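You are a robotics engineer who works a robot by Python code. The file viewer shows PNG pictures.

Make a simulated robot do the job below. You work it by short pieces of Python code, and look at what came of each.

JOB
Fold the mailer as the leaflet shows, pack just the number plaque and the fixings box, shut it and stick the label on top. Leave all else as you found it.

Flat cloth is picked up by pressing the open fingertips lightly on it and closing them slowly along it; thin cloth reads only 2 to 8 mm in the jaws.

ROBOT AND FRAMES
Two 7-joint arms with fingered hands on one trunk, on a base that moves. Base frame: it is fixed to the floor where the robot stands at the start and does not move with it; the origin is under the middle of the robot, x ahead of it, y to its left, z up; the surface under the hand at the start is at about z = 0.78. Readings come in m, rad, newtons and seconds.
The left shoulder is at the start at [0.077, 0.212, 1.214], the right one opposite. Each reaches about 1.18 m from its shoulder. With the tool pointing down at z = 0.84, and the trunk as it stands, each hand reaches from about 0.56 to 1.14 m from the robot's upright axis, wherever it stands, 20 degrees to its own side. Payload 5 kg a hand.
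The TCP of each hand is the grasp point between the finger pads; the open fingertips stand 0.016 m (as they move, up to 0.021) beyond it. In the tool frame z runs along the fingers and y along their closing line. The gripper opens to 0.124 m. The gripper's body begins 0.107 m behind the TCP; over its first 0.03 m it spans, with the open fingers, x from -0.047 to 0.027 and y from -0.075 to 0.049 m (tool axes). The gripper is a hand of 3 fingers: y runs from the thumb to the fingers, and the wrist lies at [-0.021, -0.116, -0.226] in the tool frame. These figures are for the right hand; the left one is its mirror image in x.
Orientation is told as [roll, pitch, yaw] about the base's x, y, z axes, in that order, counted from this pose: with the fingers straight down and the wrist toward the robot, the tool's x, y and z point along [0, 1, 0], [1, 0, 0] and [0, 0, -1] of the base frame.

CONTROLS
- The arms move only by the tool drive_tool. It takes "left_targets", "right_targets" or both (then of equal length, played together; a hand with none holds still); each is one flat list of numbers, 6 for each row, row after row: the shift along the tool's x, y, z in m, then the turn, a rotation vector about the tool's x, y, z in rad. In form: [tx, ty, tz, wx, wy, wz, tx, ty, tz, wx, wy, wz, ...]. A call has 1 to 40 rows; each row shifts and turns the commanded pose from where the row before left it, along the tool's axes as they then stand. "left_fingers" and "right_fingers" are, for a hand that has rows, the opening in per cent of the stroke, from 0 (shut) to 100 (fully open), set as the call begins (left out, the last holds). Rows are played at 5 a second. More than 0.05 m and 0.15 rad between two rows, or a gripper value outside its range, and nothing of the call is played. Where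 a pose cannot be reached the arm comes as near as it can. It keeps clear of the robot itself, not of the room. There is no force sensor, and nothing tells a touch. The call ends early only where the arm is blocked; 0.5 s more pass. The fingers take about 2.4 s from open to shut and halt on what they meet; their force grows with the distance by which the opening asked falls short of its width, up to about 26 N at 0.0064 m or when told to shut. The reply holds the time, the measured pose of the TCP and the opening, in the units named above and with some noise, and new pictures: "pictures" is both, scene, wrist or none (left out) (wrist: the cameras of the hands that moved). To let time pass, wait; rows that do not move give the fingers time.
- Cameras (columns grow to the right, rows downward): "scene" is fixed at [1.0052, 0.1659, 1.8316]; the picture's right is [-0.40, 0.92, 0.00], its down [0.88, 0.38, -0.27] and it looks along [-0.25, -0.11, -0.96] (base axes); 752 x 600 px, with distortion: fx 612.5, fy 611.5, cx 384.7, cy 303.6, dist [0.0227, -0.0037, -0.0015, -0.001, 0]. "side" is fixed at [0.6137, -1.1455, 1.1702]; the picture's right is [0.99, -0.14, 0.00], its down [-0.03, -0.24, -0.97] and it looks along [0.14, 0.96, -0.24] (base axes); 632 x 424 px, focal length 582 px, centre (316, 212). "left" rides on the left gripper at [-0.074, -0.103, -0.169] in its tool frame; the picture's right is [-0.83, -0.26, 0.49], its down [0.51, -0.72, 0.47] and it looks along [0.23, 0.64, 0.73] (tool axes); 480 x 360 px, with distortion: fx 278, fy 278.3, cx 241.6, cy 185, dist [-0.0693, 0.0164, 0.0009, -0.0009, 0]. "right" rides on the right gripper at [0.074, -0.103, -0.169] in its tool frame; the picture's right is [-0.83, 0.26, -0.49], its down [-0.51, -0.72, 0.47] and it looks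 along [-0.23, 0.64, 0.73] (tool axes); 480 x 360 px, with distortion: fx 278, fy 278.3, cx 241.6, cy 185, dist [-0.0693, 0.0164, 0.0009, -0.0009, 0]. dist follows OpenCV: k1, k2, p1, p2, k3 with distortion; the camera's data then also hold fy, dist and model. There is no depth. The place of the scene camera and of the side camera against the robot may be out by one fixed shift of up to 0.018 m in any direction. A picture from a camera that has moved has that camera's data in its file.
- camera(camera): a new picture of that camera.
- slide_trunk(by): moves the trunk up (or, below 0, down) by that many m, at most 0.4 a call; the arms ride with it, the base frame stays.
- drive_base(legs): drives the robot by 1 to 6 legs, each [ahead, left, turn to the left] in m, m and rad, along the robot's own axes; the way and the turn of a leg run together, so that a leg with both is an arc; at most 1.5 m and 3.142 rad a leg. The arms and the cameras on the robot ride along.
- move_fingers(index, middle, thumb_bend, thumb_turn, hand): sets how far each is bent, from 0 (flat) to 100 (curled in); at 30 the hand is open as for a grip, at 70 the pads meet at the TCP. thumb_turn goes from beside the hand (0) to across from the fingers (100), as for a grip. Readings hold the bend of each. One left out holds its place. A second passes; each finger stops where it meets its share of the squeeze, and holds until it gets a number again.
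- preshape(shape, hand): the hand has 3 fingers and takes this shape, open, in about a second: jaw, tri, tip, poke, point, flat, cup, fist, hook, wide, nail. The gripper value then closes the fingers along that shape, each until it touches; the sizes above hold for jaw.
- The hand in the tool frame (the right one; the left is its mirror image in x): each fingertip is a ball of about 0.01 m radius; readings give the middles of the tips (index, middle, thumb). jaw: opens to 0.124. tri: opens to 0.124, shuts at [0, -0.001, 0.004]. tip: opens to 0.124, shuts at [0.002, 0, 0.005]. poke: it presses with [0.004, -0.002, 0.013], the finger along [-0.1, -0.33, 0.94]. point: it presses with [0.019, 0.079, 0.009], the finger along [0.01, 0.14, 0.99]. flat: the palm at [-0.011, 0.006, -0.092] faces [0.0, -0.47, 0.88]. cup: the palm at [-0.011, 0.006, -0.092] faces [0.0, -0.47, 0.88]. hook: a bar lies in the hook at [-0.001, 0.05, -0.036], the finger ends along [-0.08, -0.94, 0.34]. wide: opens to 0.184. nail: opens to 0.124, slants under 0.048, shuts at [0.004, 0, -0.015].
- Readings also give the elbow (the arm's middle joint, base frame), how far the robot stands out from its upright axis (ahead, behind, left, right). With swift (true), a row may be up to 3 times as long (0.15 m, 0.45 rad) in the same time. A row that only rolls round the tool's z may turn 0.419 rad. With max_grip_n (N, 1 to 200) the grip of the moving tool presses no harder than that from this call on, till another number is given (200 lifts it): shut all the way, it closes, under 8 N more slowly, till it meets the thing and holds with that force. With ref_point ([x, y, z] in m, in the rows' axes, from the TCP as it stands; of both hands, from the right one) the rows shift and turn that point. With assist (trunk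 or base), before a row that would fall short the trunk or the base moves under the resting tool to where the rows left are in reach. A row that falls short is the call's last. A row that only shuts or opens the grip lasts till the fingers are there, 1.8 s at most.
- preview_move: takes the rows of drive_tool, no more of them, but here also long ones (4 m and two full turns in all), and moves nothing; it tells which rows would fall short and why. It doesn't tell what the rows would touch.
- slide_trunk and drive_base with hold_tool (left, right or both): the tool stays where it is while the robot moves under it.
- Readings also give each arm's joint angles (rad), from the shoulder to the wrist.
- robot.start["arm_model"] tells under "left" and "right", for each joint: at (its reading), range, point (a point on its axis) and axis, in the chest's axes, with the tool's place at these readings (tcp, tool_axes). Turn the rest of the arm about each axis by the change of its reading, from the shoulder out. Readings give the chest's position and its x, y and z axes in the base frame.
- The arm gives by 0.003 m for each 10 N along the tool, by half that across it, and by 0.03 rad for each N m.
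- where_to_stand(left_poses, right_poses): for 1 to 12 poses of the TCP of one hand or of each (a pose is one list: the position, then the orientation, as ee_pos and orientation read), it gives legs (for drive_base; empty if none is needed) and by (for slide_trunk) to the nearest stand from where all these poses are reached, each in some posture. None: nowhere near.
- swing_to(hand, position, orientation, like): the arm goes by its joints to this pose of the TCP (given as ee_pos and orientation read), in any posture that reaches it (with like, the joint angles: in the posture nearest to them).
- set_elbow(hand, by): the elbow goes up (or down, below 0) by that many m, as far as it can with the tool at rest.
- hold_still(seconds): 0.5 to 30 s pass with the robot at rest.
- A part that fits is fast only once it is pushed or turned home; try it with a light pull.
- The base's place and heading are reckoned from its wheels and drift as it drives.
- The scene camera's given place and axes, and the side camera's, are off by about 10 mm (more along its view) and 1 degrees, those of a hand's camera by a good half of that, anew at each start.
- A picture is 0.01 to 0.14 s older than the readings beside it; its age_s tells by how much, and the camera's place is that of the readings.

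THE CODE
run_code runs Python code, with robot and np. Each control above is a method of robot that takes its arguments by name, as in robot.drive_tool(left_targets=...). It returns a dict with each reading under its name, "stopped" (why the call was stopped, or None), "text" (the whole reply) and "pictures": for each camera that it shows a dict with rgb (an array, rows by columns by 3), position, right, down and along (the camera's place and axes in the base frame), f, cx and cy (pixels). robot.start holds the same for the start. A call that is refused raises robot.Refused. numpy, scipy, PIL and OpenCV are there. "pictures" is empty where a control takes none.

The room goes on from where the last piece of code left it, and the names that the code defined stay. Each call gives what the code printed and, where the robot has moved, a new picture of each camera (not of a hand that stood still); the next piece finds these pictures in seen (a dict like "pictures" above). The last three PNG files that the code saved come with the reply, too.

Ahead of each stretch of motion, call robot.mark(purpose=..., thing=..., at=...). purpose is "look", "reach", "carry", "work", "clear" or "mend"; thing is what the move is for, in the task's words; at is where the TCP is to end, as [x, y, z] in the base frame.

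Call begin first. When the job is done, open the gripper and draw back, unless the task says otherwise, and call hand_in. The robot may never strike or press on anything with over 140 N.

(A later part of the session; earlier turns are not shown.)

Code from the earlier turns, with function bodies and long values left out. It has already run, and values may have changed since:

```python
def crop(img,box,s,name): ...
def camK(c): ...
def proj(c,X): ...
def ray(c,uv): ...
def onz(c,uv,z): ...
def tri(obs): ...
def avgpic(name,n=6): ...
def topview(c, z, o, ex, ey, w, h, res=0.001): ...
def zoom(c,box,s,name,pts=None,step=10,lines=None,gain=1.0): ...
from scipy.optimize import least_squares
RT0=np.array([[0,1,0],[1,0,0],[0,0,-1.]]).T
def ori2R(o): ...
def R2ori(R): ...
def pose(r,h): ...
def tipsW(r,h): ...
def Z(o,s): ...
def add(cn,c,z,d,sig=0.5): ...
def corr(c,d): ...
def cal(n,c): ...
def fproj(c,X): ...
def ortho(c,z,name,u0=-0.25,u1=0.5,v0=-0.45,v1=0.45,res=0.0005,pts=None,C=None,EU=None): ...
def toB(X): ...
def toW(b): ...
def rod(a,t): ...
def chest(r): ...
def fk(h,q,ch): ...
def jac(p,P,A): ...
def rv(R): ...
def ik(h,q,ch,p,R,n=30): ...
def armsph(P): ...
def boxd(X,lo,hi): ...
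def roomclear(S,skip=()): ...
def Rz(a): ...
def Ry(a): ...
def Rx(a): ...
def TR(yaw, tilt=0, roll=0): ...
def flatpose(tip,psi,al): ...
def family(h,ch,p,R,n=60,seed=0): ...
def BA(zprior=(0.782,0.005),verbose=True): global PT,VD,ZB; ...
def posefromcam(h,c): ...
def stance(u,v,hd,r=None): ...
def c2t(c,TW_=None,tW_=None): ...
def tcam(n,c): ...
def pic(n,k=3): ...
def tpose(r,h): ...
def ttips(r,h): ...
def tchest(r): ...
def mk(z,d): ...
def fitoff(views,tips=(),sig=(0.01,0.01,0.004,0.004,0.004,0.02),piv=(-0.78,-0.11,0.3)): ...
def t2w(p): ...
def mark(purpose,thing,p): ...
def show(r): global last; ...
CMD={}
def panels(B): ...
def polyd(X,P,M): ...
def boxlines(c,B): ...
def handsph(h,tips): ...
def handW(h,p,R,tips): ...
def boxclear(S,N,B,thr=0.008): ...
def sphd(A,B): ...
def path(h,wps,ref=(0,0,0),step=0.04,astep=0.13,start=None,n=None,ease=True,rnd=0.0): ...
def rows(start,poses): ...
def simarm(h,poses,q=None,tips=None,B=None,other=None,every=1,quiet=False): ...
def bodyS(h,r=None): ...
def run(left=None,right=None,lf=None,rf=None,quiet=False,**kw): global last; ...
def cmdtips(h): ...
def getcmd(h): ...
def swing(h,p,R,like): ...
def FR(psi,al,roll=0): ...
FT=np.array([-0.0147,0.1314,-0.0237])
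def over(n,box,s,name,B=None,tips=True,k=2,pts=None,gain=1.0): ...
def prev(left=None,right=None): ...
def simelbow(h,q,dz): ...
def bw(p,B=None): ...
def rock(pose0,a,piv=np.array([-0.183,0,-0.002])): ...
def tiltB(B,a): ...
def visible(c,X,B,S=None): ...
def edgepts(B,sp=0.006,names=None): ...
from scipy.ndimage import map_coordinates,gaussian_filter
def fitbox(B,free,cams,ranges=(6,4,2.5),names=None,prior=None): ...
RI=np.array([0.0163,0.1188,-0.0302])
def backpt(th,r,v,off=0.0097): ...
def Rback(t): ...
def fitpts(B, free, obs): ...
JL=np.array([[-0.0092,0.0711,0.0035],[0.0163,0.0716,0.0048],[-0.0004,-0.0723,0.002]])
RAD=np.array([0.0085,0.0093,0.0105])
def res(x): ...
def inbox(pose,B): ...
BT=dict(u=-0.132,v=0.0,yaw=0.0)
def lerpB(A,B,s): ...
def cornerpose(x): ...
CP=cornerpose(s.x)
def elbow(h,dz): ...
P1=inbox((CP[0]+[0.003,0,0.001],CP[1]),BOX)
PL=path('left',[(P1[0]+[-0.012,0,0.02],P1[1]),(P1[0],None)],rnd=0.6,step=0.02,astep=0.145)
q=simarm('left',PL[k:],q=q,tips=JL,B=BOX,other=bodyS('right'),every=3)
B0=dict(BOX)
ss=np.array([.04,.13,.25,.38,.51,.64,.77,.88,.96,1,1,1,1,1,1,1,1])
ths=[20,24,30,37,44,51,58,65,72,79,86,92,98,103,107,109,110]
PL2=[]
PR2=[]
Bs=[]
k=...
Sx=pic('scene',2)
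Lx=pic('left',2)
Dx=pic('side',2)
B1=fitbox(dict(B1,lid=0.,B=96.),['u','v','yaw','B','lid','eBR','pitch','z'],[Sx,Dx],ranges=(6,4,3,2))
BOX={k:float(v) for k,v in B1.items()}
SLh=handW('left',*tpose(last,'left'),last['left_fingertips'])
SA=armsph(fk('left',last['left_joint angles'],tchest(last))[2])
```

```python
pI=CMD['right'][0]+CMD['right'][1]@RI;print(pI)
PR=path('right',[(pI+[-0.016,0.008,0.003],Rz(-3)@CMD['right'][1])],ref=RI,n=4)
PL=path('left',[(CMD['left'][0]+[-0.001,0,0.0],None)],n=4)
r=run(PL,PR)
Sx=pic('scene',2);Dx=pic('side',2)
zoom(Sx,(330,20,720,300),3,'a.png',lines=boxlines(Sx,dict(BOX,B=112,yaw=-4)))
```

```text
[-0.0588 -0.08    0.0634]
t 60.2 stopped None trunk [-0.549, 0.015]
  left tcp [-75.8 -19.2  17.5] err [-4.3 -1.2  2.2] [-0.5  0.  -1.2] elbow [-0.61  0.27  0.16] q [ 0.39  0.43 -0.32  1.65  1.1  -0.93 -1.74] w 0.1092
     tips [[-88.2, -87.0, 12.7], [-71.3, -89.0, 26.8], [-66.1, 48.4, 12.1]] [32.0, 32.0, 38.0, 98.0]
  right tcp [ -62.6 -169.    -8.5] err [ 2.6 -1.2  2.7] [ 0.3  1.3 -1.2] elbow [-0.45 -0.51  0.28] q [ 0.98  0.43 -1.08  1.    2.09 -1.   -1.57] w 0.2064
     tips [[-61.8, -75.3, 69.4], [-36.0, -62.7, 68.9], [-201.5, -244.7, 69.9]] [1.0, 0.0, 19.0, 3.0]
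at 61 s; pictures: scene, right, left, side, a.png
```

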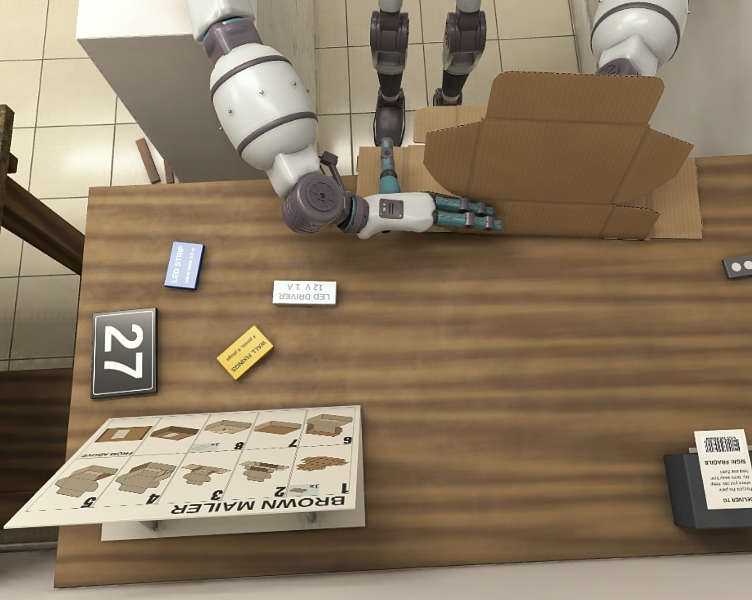

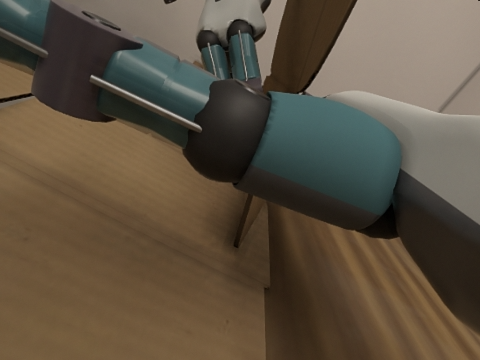

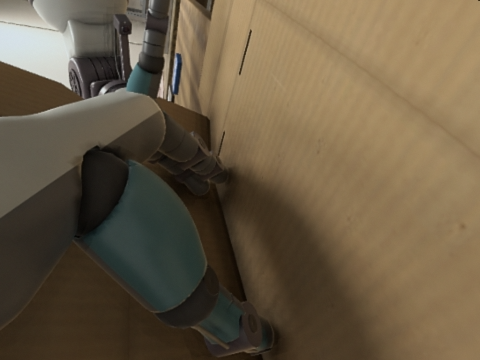

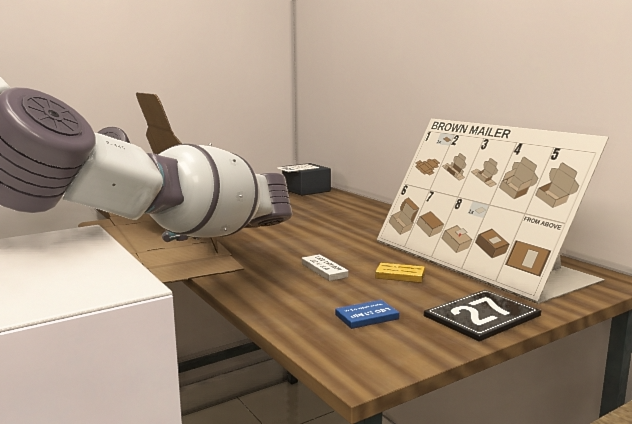

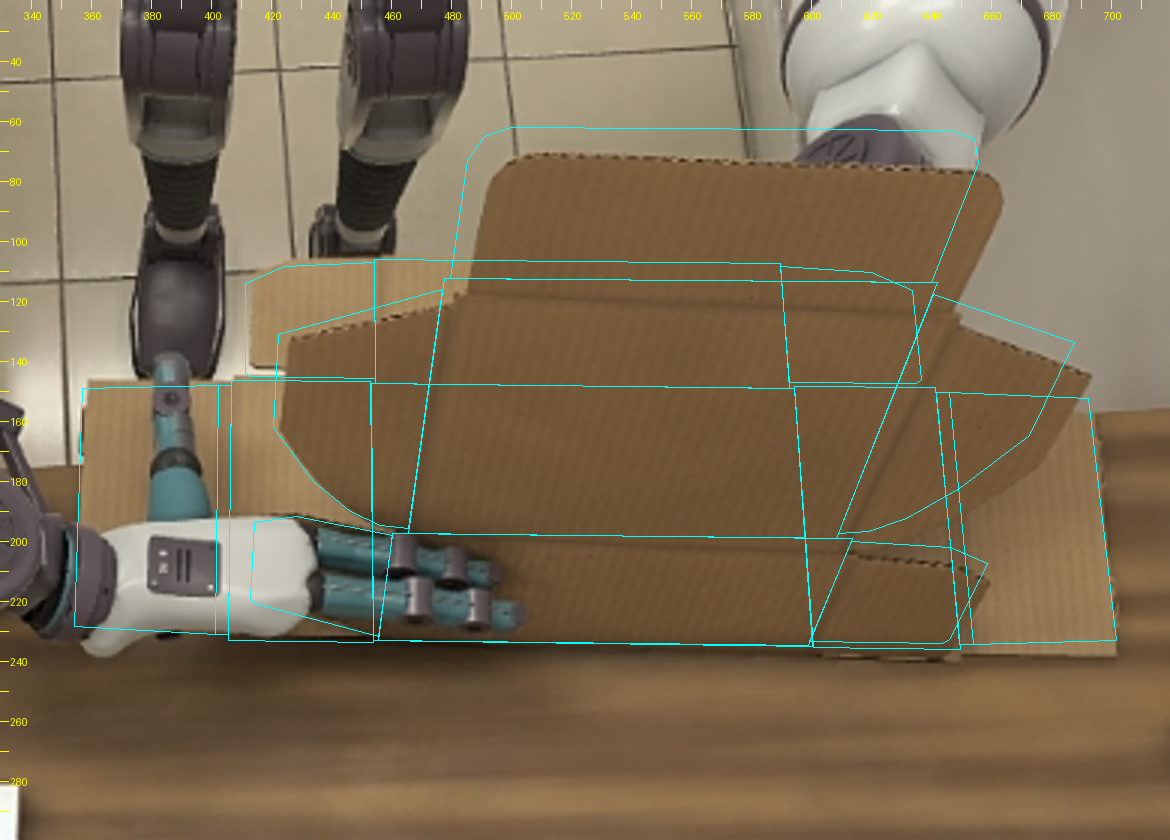

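```python
pI=CMD['right'][0]+CMD['right'][1]@RI;Rr=CMD['right'][1]
PR=path('right',[(pI+[-0.005,0.0,0.0],None)],ref=RI,n=2)
PR+=[PR[-1]]+path('right',[(pI+[0.03,-0.005,0.0],Rz(3)@Rr),(pI+[0.07,-0.02,0.0],FR(84,16))],ref=RI,start=PR[-1],step=0.012)
simarm('right',PR,every=10)
mark('clear','mailer back wall',PR[-1][0])
r=run(right=PR)
Sx=pic('scene',2);Dx=pic('side',2)
def scan(B,key,vals,cams,names):
    out=[]
    G=[np.sqrt(sum((np.array(np.gradient(gaussian_filter(c['rgb'][...,k].astype(float),1.0)))**2).sum(0) for k in range(3))) for c in cams];S=np.r_[bodyS('left'),bodyS('right')]
    for v in vals:
        b=dict(B);b[key]=v;X=edgepts(b,names=names)[0];sc=0
        for c,g in zip(cams,G):
            ok=visible(c,X,b,S);uv=fproj(c,X[ok]);sc+=np.minimum(map_coordinates(g,[uv[:,1],uv[:,0]],order=1),20).sum()/len(X) if ok.any() else 0
        out.append(sc)
    o=np.array(out);print(key,'best',vals[o.argmax()],round(o.max(),1),'median',round(np.median(o),1));return float(vals[o.argmax()])
BOX.update(pitch=0,z=0,yaw=-5.3)
BOX['B']=scan(BOX,'B',np.arange(60,112,1.0),[Sx,Dx],['lid','tuck','wL','wR'])
B1=fitbox(BOX,['u','v','yaw','B','lid','eBR'],[Sx,Dx],ranges=(5,3,2))
zoom(Sx,(330,60,720,300),3,'a.png',lines=boxlines(Sx,B1))
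```

```text
0 e0 el[-0.45 -0.52  0.28] lim0.78 arm 32 cab hand 53 table
10 e0 el[-0.4  -0.47  0.31] lim0.69 arm 75 cab hand 57 table
t 63.8 stopped None trunk [-0.549, 0.015]
  left tcp [-72.2 -18.2  18. ] err [-0.6 -0.2  2.7] [-1.1  0.   0. ] elbow [-0.61  0.28  0.16] q [ 0.39  0.42 -0.32  1.65  1.09 -0.92 -1.72] w 0.1211
     tips [[-81.5, -77.8, 10.3], [-65.8, -91.3, 29.5], [-62.2, 52.9, 13.9]] [37.0, 30.0, 30.0, 97.0]
  right tcp [   0.5 -191.4   -5.3] err [-0.5  0.6  0.8] [0.1 0.3 0.1] elbow [-0.4  -0.47  0.31] q [ 1.09  0.32 -1.08  0.72  2.08 -1.1  -1.66] w 0.2027
     tips [[-5.3, -92.3, 67.6], [27.4, -81.2, 66.4], [-140.2, -261.1, 75.4]] [0.0, 0.0, 19.0, 3.0]
B best 67.0 12.4 median 5.8
fit {'u': np.float64(-130.1), 'v': np.float64(11.0), 'yaw': np.float64(-5.2), 'B': np.float64(67.4), 'lid': np.float64(0.7), 'eBR': np.float64(23.2)} n [849, 371] med 0.45
at 64 s; pictures: scene, right, left, side, a.png
```

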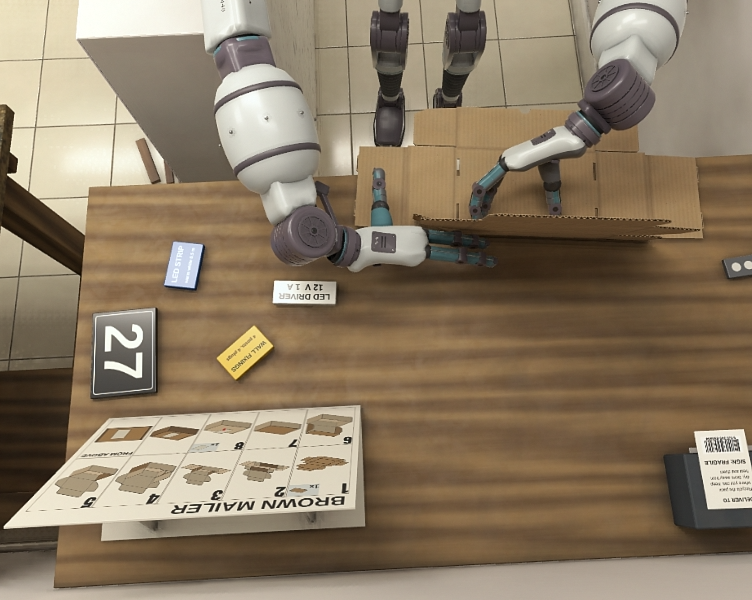

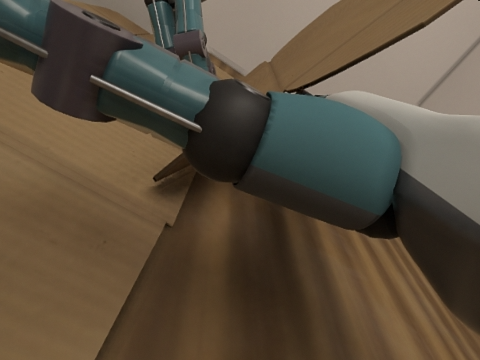

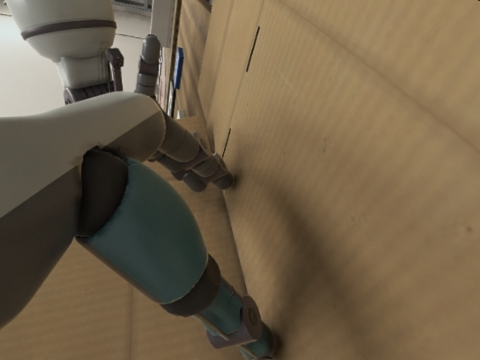

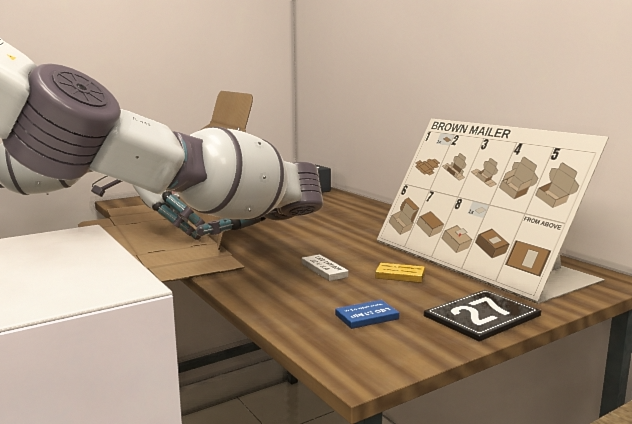

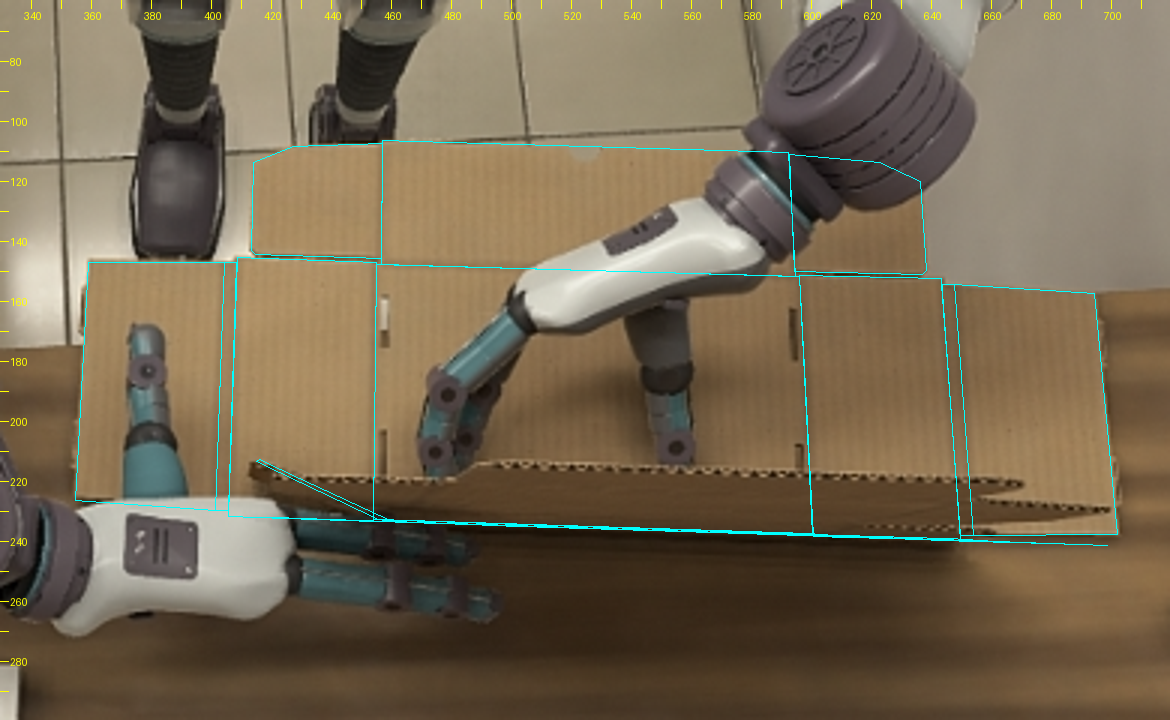

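```python
ob=[(Sx,'wL',(309,201),(699.5,229.5)),(Sx,'tuck',(420,112),(668,219.5)),(Sx,'tuck',(420,-112),(489,214)),(Sx,'wR',(309,-201),(413,216.5)),(Dx,'tuck',(420,-112),(252,96)),(Dx,'tuck',(420,112),(219,91.5))]
B1=fitpts(dict(B1,B=72.,lid=0.),['B','lid'],ob)
BOX={k:float(v) for k,v in B1.items()}
def cornerpose(x): return np.array([x[0],-0.022,x[1]]),Rz(x[2])@Ry(-60)@Rz(-90)@Ry(-x[3])@RT0
def res(x):
    p,R=cornerpose(x);T_=p+JL@R.T;t=np.radians(137);d=-(T_[:,0]-0.0863)*np.sin(t)+(T_[:,2]+0.001)*np.cos(t)-0.001-RAD
    return np.r_[T_[0,2]-RAD[0],T_[2,2]-RAD[2],d[1],d[2]-0.004]*1000
s=least_squares(res,[0.05,0.012,0,0],x_scale=[.001,.001,1,1]);CP2=cornerpose(s.x);print(s.x,(CP2[0]+JL@CP2[1].T)*1000)
P2=inbox((CP2[0]+[0,0,-0.001],CP2[1]),BOX)
PL=path('left',[(CMD['left'][0]+[-0.004,0,0.008],None),(P2[0]+[0,0,0.008],P2[1]),P2],step=0.01,astep=0.1)
q=simarm('left',PL,tips=JL,B=BOX,every=3);SA=armsph(fk('left',q,tchest(last))[2]);SLh=handW('left',*P2,JL)
for t in(125,130,135,140): print(t,boxclear(np.r_[SLh[0],SA],SLh[1]+['arm']*len(SA),dict(BOX,B=t,lid=0,eBR=5),0.012))
def pushB(t):
    k=np.clip((t-85)/40,0,1);R=Rz(BOX['yaw'])@FR(91+1*k,15+13*k,-28*k);tt=np.radians(t);r_=0.074+0.012*k
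    return bw((0.0863+r_*np.cos(tt)+0.0097*np.sin(tt),-0.085+0.012*k,-0.001+r_*np.sin(tt)-0.0097*np.cos(tt)))-R@RI,R
ths=[66,74,82,90,97,104,111,117,123,128,133,138,142]
PR=[pushB(t) for t in ths]
simarm('right',PR,B=[dict(BOX,B=t,lid=0,eBR=10) for t in ths],other=SLh[0],every=3)
```

```text
fit {'B': 77.2, 'lid': -6.6} res [2.7 3.7 5.5 8.5 0.9 0.8]
[ 0.0377  0.0151 -5.1708  5.0955] [[ 24.2771 -92.2051   8.5   ]
 [ 37.9985 -94.0627  29.9584]
 [ 51.2404  48.9057  10.5   ]]
 0 e0 el[-0.61  0.28  0.16] lim0.82 arm 124 table hand 5 table {'base': 'idxT 3'}
 3 e0 el[-0.65  0.29  0.15] lim0.83 arm 98 table hand 8 table {'base': 'idxT 6'}
 5 e0 el[-0.66  0.29  0.15] lim0.76 arm 83 table hand -0 table {'base': 'idxT -2'}
125 {'base': 'idxT -2', 'F': 'cam 10', 'B': 'midT 11'}
130 {'base': 'idxT -2', 'F': 'cam 10', 'B': 'midT 7', 'lid': 'arm 10', 'wL': 'arm 10'}
135 {'base': 'idxT -2', 'F': 'cam 10', 'B': 'midT 2', 'lid': 'arm -11', 'tuck': 'arm -10', 'wL': 'arm -12'}
140 {'base': 'idxT -2', 'F': 'cam 10', 'B': 'midT -3', 'lid': 'arm -32', 'tuck': 'arm -31', 'wL': 'arm -33'}
 0 e0 el[-0.4  -0.46  0.31] lim0.66 arm 71 cab hand 54 table other 74 {'B': 'idx -7', 'eBR': 'idx -5', 'lid': 'idx -7', 'wR': 'idx -8'}
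 3 e0 el[-0.43 -0.51  0.3 ] lim0.81 arm 65 cab hand 67 table other 55 {'B': 'idx -2', 'eBR': 'idx 3', 'lid': 'idx -2', 'wR': 'idx -1'}
 6 e0 el[-0.44 -0.55  0.32] lim0.90 arm 80 cab hand 71 table other 40 {'B': 'idxT -1', 'lid': 'idxT 1', 'wR': 'idx 7'}
 9 e0 el[-0.44 -0.56  0.33] lim0.94 arm 88 cab hand 65 table other 26 {'B': 'idxT -1', 'lid': 'idxT -1'}
12 e0 el[-0.45 -0.57  0.32] lim0.96 arm 74 cab hand 52 table other 9 {'B': 'idxT -1', 'lid': 'idxT -1'}
at 64 s; pictures: none, as the robot has not moved
```

```python
PRa=[CMD['right']]*4+[pushB(t) for t in (62,69,76,83,90,97,104,111,117,123,128)]
mark('work','mailer back wall (bend past upright)',pushB(138)[0])
if prev(PL,PRa): r=run(PL,PRa)
print(r['right_fingertips'])
Sx=pic('scene',1);Dx=pic('side',1)
B1=dict(BOX,lid=0.);B1['B']=scan(B1,'B',np.arange(100,140,1.0),[Sx],['lid','tuck','wL','wR'])
B1=fitbox(B1,['u','v','yaw','B','lid'],[Sx,Dx],ranges=(6,4,2))
zoom(Sx,(330,0,720,280),2.5,'a.png',lines=boxlines(Sx,B1))
```

```text
['every row is in reach']
t 67.3 stopped None trunk [-0.549, 0.015]
  left tcp [-96.8 -14.1  16.8] err [-2.2  0.3  2.7] [-0.7  0.2 -0.1] elbow [-0.66  0.29  0.15] q [ 0.26  0.44 -0.28  1.66  1.4  -0.76 -2.25] w 0.1126
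     tips [[-110.2, -71.8, 9.4], [-103.6, -86.3, 32.5], [-77.5, 55.6, 10.8]] [37.0, 30.0, 36.0, 98.0]
  right tcp [ -41.8 -170.7   39. ] err [ 0.2  0.7 -0.2] [ 0.3  0.  -0.6] elbow [-0.44 -0.56  0.33] q [ 1.09  0.55 -1.24  1.32  1.77 -0.81 -1.61] w 0.2038
     tips [[-90.2, -64.0, 73.8], [-67.0, -46.3, 82.3], [-190.9, -258.6, 73.6]] [1.0, 0.0, 19.0, 3.0]
[[0.012, 0.1182, -0.0289], [-0.0151, 0.1311, -0.0242], [0.1332, -0.0474, -0.1057]]
B best 125.0 5.4 median 3.5
fit {'u': np.float64(-137.1), 'v': np.float64(15.0), 'yaw': np.float64(-6.3), 'B': np.float64(120.0), 'lid': np.float64(2.7)} n [508, 350] med 0.61
at 68 s; pictures: scene, right, left, side, a.png
```

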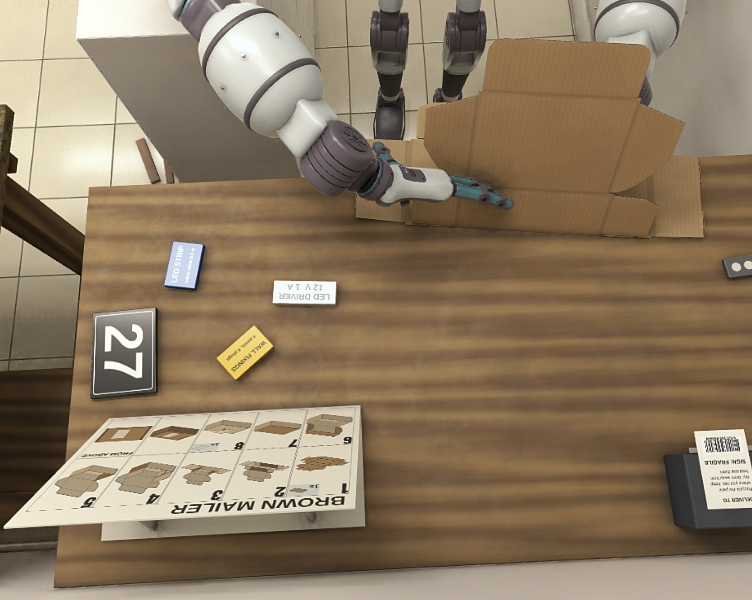

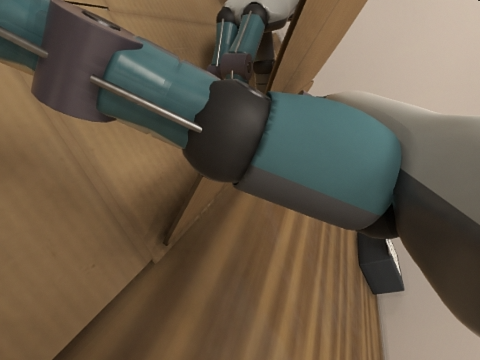

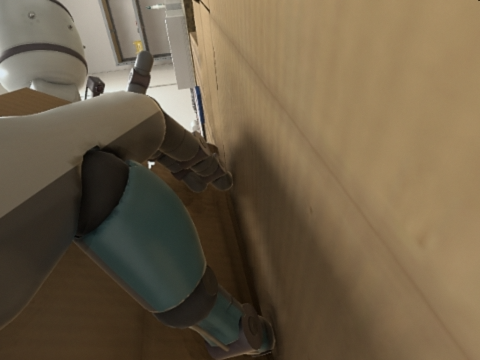

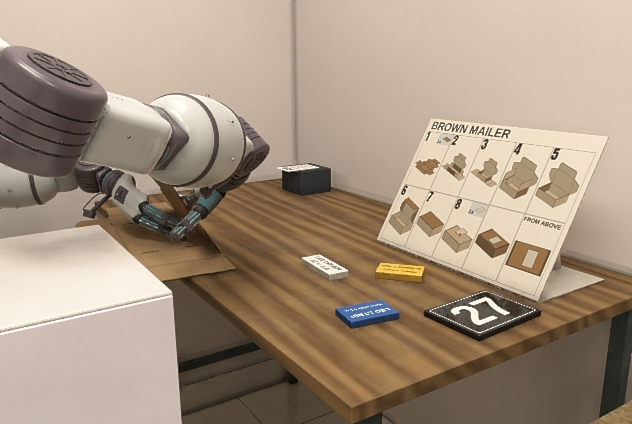

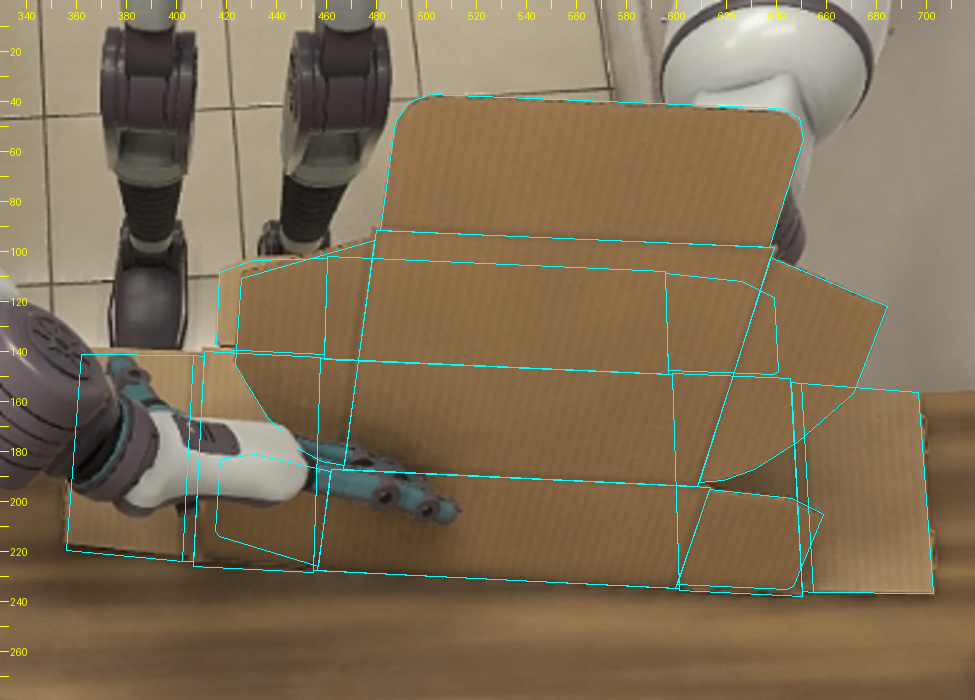

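```python
BOX.update({k:float(B1[k]) for k in('u','v','yaw')})
PR=[pushB(t) for t in (130,135,139,142)]
r=run(right=PR);print(r['right_fingertips'])
Sx=pic('scene',1);Dx=pic('side',1)
B1=dict(BOX,lid=0.);B1['B']=scan(B1,'B',np.arange(115,145,1.0),[Sx],['lid','tuck','wL','wR'])
B1=fitbox(B1,['u','v','yaw','B','lid'],[Sx,Dx],ranges=(6,4,2))
zoom(Sx,(330,0,720,280),2.5,'a.png',lines=boxlines(Sx,B1))
```

```text
t 71.1 stopped None trunk [-0.549, 0.015]
  left tcp [-96.6 -12.3  15.8] err [-2.   2.1  1.7] [-0.5 -0.3 -0.3] elbow [-0.67  0.29  0.15] q [ 0.26  0.44 -0.28  1.66  1.4  -0.75 -2.26] w 0.1094
     tips [[-109.8, -71.2, 8.8], [-105.3, -84.4, 29.2], [-78.1, 51.9, 10.2]] [36.0, 30.0, 38.0, 98.0]
  right tcp [ -68.  -168.1   27.7] err [ 0.6 -0.9  1.7] [ 1.   0.7 -0.7] elbow [-0.46 -0.58  0.32] q [ 1.05  0.58 -1.24  1.39  1.73 -0.76 -1.56] w 0.2057
     tips [[-112.3, -62.0, 65.2], [-90.3, -43.7, 72.6], [-218.5, -253.4, 63.1]] [1.0, 0.0, 19.0, 3.0]
[[0.0103, 0.1169, -0.0295], [-0.0151, 0.1311, -0.0242], [0.1332, -0.0474, -0.1057]]
B best 135.0 8.0 median 4.3
fit {'u': np.float64(-139.8), 'v': np.float64(13.4), 'yaw': np.float64(-6.7), 'B': np.float64(135.6), 'lid': np.float64(-3.8)} n [543, 327] med 0.58
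at 72 s; pictures: scene, right, side, a.png
```

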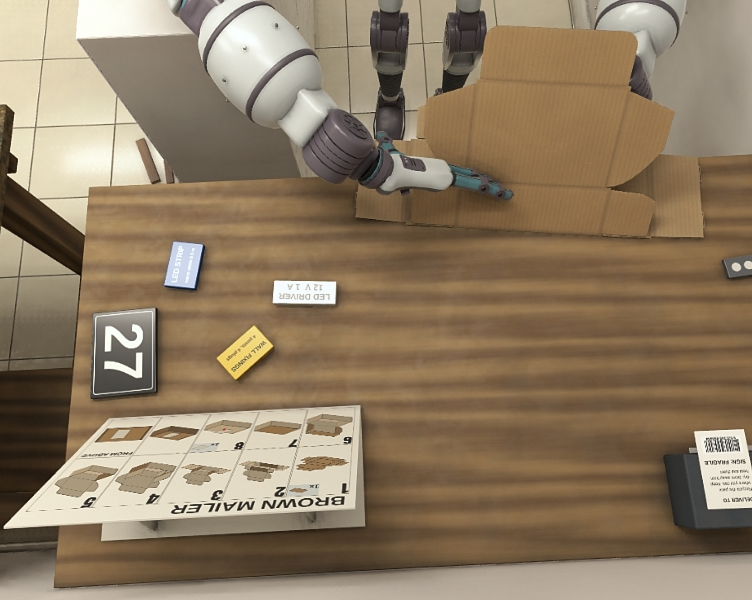

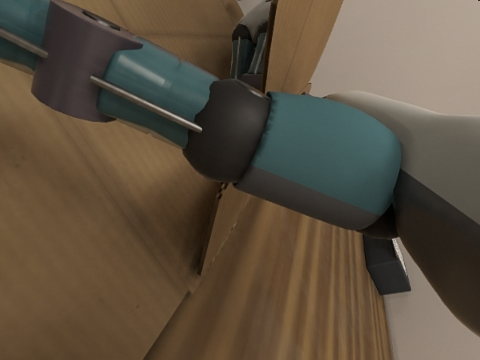

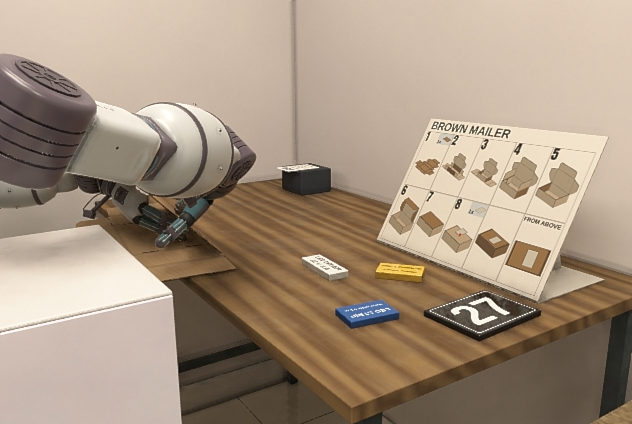

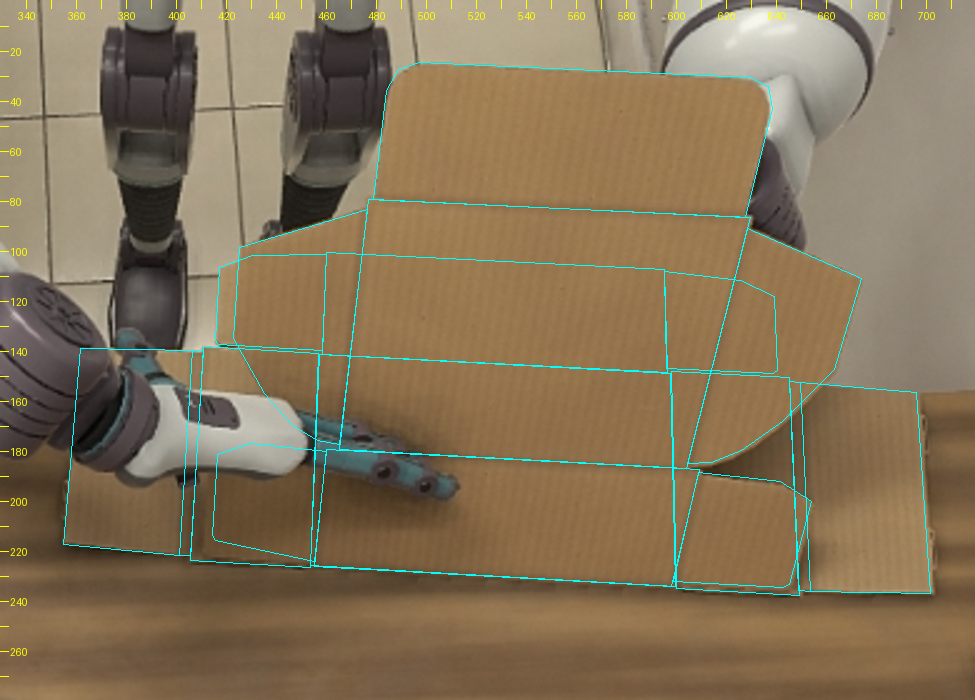

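```python
BOX.update({k:float(B1[k]) for k in('u','v','yaw')})
PR=[pushB(t) for t in (138,130,120,110,100,90,80)]
PR+=path('right',[(bw((0.13,-0.14,0.08)),FR(80,22)),(bw((0.12,-0.25,0.10)),FR(68,30))],ref=RI,start=PR[-1],step=0.035,rnd=0.5)
simarm('right',PR,B=dict(BOX,B=86,lid=0,eBR=10),every=3)
mark('clear','mailer back wall',PR[-1][0])
r=run(right=PR)
Sx=pic('scene',2);Dx=pic('side',2)
B1=dict(BOX,lid=0.,eBR=10);B1['B']=scan(B1,'B',np.arange(76,110,1.0),[Sx],['lid','tuck','wL','wR'])
B1=fitbox(B1,['u','v','yaw','B','lid','eBR','eBL'],[Sx,Dx],ranges=(6,4,2))
zoom(Sx,(330,60,720,280),3,'a.png',lines=boxlines(Sx,B1))
```

```text
0 e0 el[-0.46 -0.58  0.33] lim0.99 arm 74 cab hand 57 table {'wR': 'palm 4'}
 3 e0 el[-0.45 -0.56  0.32] lim0.93 arm 77 cab hand 71 table {'B': 'midT -7', 'lid': 'mid -10', 'wR': 'palm -15'}
 6 e0 el[-0.43 -0.51  0.3 ] lim0.77 arm 56 cab hand 61 table {}
 9 e0 el[-0.46 -0.59  0.34] lim0.88 arm 89 cab hand 74 table {}
12 e0 el[-0.51 -0.67  0.38] lim1.00 arm 97 cab hand 88 table {}
t 74.8 stopped None trunk [-0.549, 0.015]
  left tcp [-94.9 -13.   17.9] err [-0.3  1.4  3.8] [-0.1  0.   0. ] elbow [-0.66  0.29  0.15] q [ 0.26  0.44 -0.28  1.67  1.39 -0.75 -2.25] w 0.1083
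     tips [[-108.1, -71.6, 10.6], [-101.7, -83.8, 32.7], [-77.3, 52.6, 12.5]] [37.0, 30.0, 38.0, 97.0]
  right tcp [ -77.9 -362.6   55.1] err [-0.7 -2.4  1.5] [0.2 0.1 0.3] elbow [-0.51 -0.67  0.38] q [ 1.09  0.82 -1.23  1.38  1.87 -0.82 -1.08] w 0.2024
     tips [[-50.6, -251.1, 101.6], [-17.2, -250.8, 97.7], [-224.7, -370.9, 152.1]] [0.0, 0.0, 19.0, 3.0]
B best 102.0 8.4 median 2.3
fit {'u': np.float64(-139.6), 'v': np.float64(13.9), 'yaw': np.float64(-6.6), 'B': np.float64(102.6), 'lid': np.float64(-0.7), 'eBR': np.float64(4.7), 'eBL': np.float64(-2.5)} n [514, 302] med 0.61
at 76 s; pictures: scene, right, side, a.png
```

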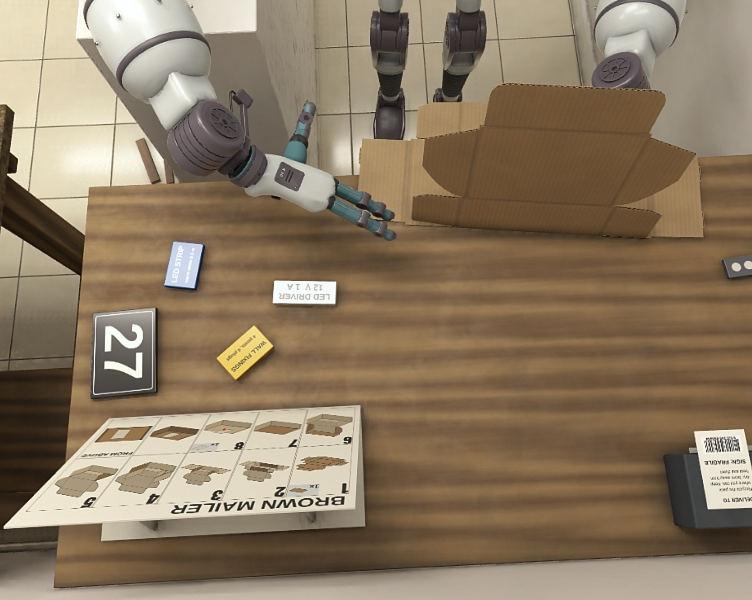

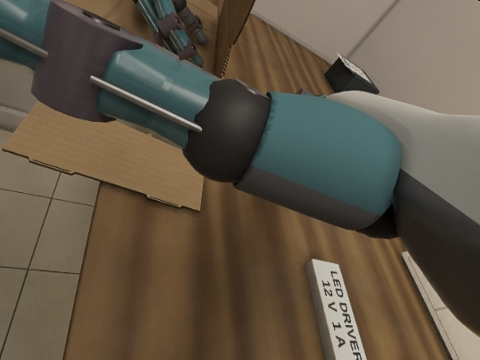

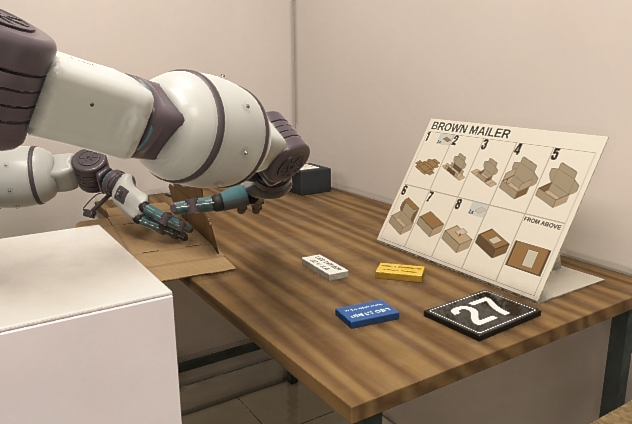

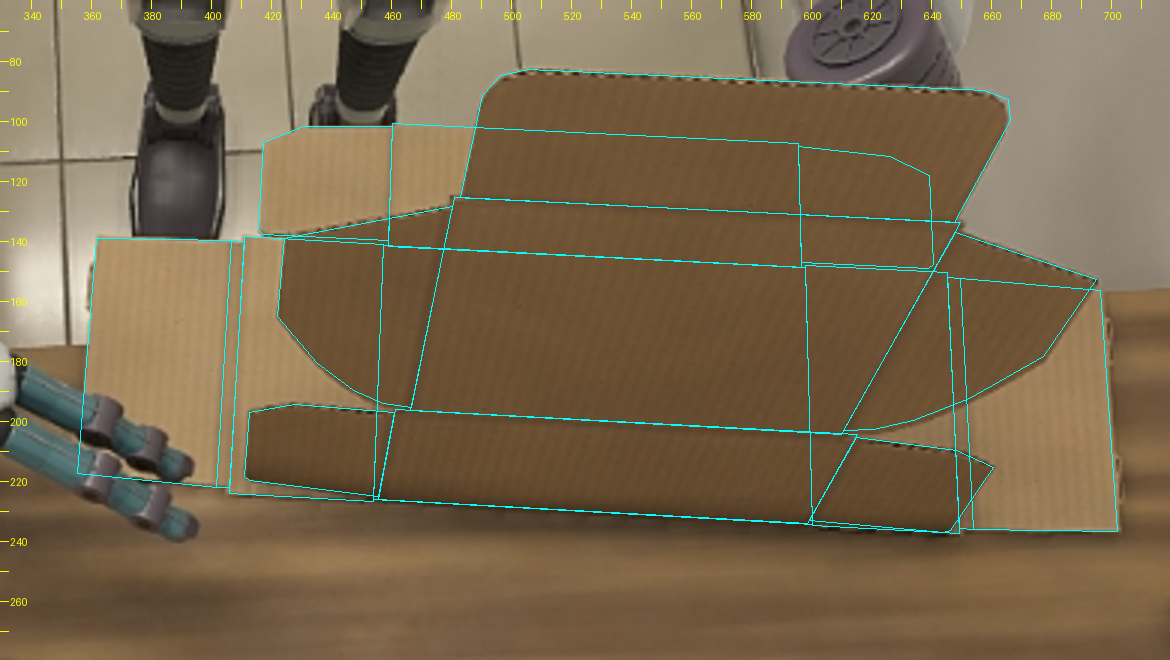

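```python
BOX={k:float(v) for k,v in B1.items()}
r=robot.hold_still(seconds=2.0);last=r;print(r['clock'])
Sx=pic('scene',1);Dx=pic('side',1)
B1=fitbox(BOX,['u','v','yaw','B','lid'],[Sx,Dx],ranges=(6,4,2))
```

```text
79.6
fit {'u': np.float64(-139.8), 'v': np.float64(14.1), 'yaw': np.float64(-6.7), 'B': np.float64(100.7), 'lid': np.float64(1.8)} n [527, 302] med 0.64
at 80 s; pictures: scene, side
```

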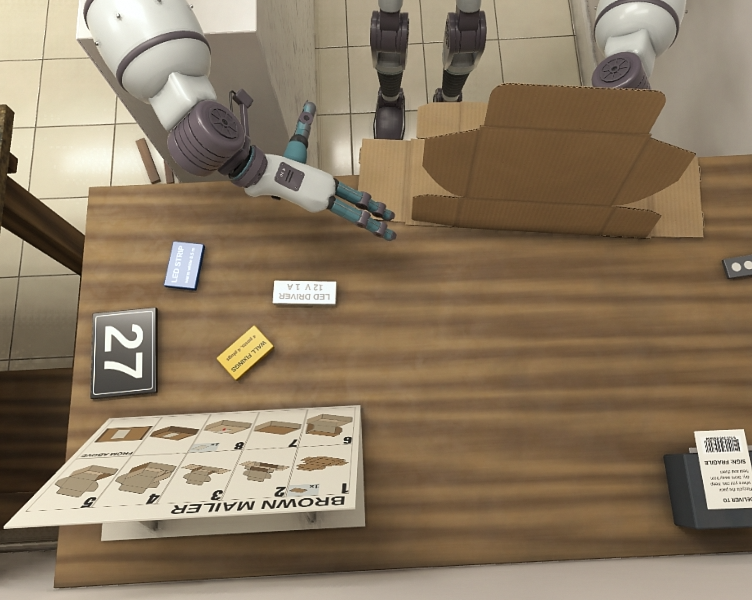

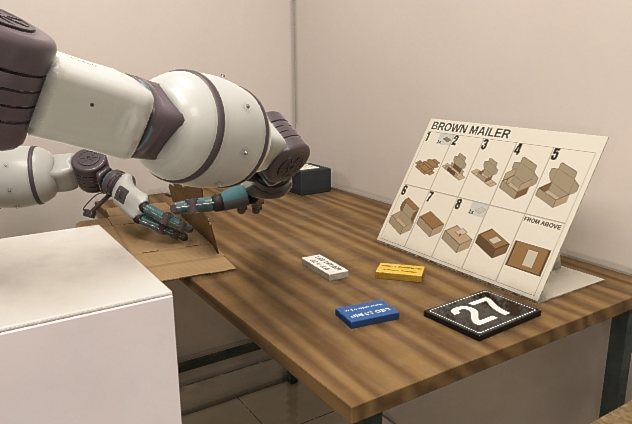

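```python
BOX.update(B=101.5,lid=0.,eBR=5.,eBL=0.)
def pullB(t,v=-0.088):
    R=Rz(BOX['yaw'])@FR(80,26);tt=np.radians(t);r_=0.105
    return bw((0.0863+r_*np.cos(tt)-0.0105*np.sin(tt),v,-0.001+r_*np.sin(tt)+0.0105*np.cos(tt)))-R@FT,R
P0=pullB(107)
PR=path('right',[(bw((0.04,-0.24,0.112)),P0[1]),(P0[0]+P0[1]@FT,None)],ref=FT,step=0.035,rnd=0.4)
simarm('right',PR,B=BOX,other=bodyS('left'),every=2)
ths=[101,93,85,77,70,65,64,70,80,92,104]
PR2=[pullB(t) for t in ths]
simarm('right',PR2[:7],B=[dict(BOX,B=t) for t in ths],every=3)
mark('mend','mailer back wall (set upright)',pullB(64)[0])
def meas(B,free,key=None,vals=None,names=None,cams=('scene','side'),ranges=(6,4,2),k=1):
    global CAMS
    CAMS={n:pic(n,k) for n in cams};B=dict(B);cs=list(CAMS.values())
    if key: B[key]=scan(B,key,vals,cs,names)
    return {k:float(v) for k,v in fitbox(B,free,cs,ranges=ranges).items()}
if prev(None,PR+PR2): r=run(right=PR+PR2)
B1=meas(BOX,['u','v','yaw','B','lid'],'B',np.arange(76,110,1.0),['lid','tuck','wL','wR'],ranges=(10,6,4,2))
zoom(CAMS['scene'],(330,60,720,280),3,'a.png',lines=boxlines(CAMS['scene'],B1))
```

```text
0 e0 el[-0.52 -0.67  0.38] lim1.00 arm 90 cab hand 90 table other 161 {}
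 2 e0 el[-0.55 -0.7   0.38] lim0.94 arm 72 cab hand 93 cab other 146 {}
 4 e0 el[-0.55 -0.7   0.38] lim0.87 arm 65 cab hand 79 cab other 107 {}
 6 e0 el[-0.52 -0.67  0.36] lim0.87 arm 60 cab hand 94 table other 53 {}
 8 e0 el[-0.5  -0.64  0.35] lim0.89 arm 60 cab hand 89 table other 23 {'wR': 'palm 4'}
 0 e0 el[-0.49 -0.64  0.36] lim0.91 arm 67 cab hand 92 table {'lid': 'midT -1', 'wR': 'palm -3'}
 3 e0 el[-0.47 -0.62  0.35] lim1.04 arm 88 cab hand 96 table {'lid': 'midT -1'}
 6 e0 el[-0.46 -0.6   0.35] lim1.04 arm 92 cab hand 90 table {'lid': 'midT -1'}
['every row is in reach']
t 84.7 stopped None trunk [-0.549, 0.015]
  left tcp [-94.3 -12.3  16.5] err [0.3 2.1 2.4] [-0.1 -0.2  0.2] elbow [-0.66  0.29  0.15] q [ 0.26  0.44 -0.28  1.67  1.39 -0.75 -2.25] w 0.107
     tips [[-109.0, -70.2, 9.3], [-100.8, -83.1, 31.2], [-76.9, 53.4, 11.2]] [37.0, 30.0, 38.0, 97.0]
  right tcp [-149.5 -194.9   48.8] err [-0.5 -1.3  0.9] [-0.1 -0.1 -0. ] elbow [-0.49 -0.64  0.36] q [ 1.08  0.75 -1.34  1.62  1.67 -0.65 -0.82] w 0.2025
     tips [[-133.1, -84.5, 102.6], [-99.8, -81.1, 99.7], [-298.0, -222.6, 142.2]] [0.0, 0.0, 19.0, 3.0]
B best 84.0 9.5 median 4.6
fit {'u': np.float64(-139.5), 'v': np.float64(14.1), 'yaw': np.float64(-6.8), 'B': np.float64(83.5), 'lid': np.float64(1.3)} n [548, 385] med 0.5
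at 85 s; pictures: scene, right, side, a.png
```

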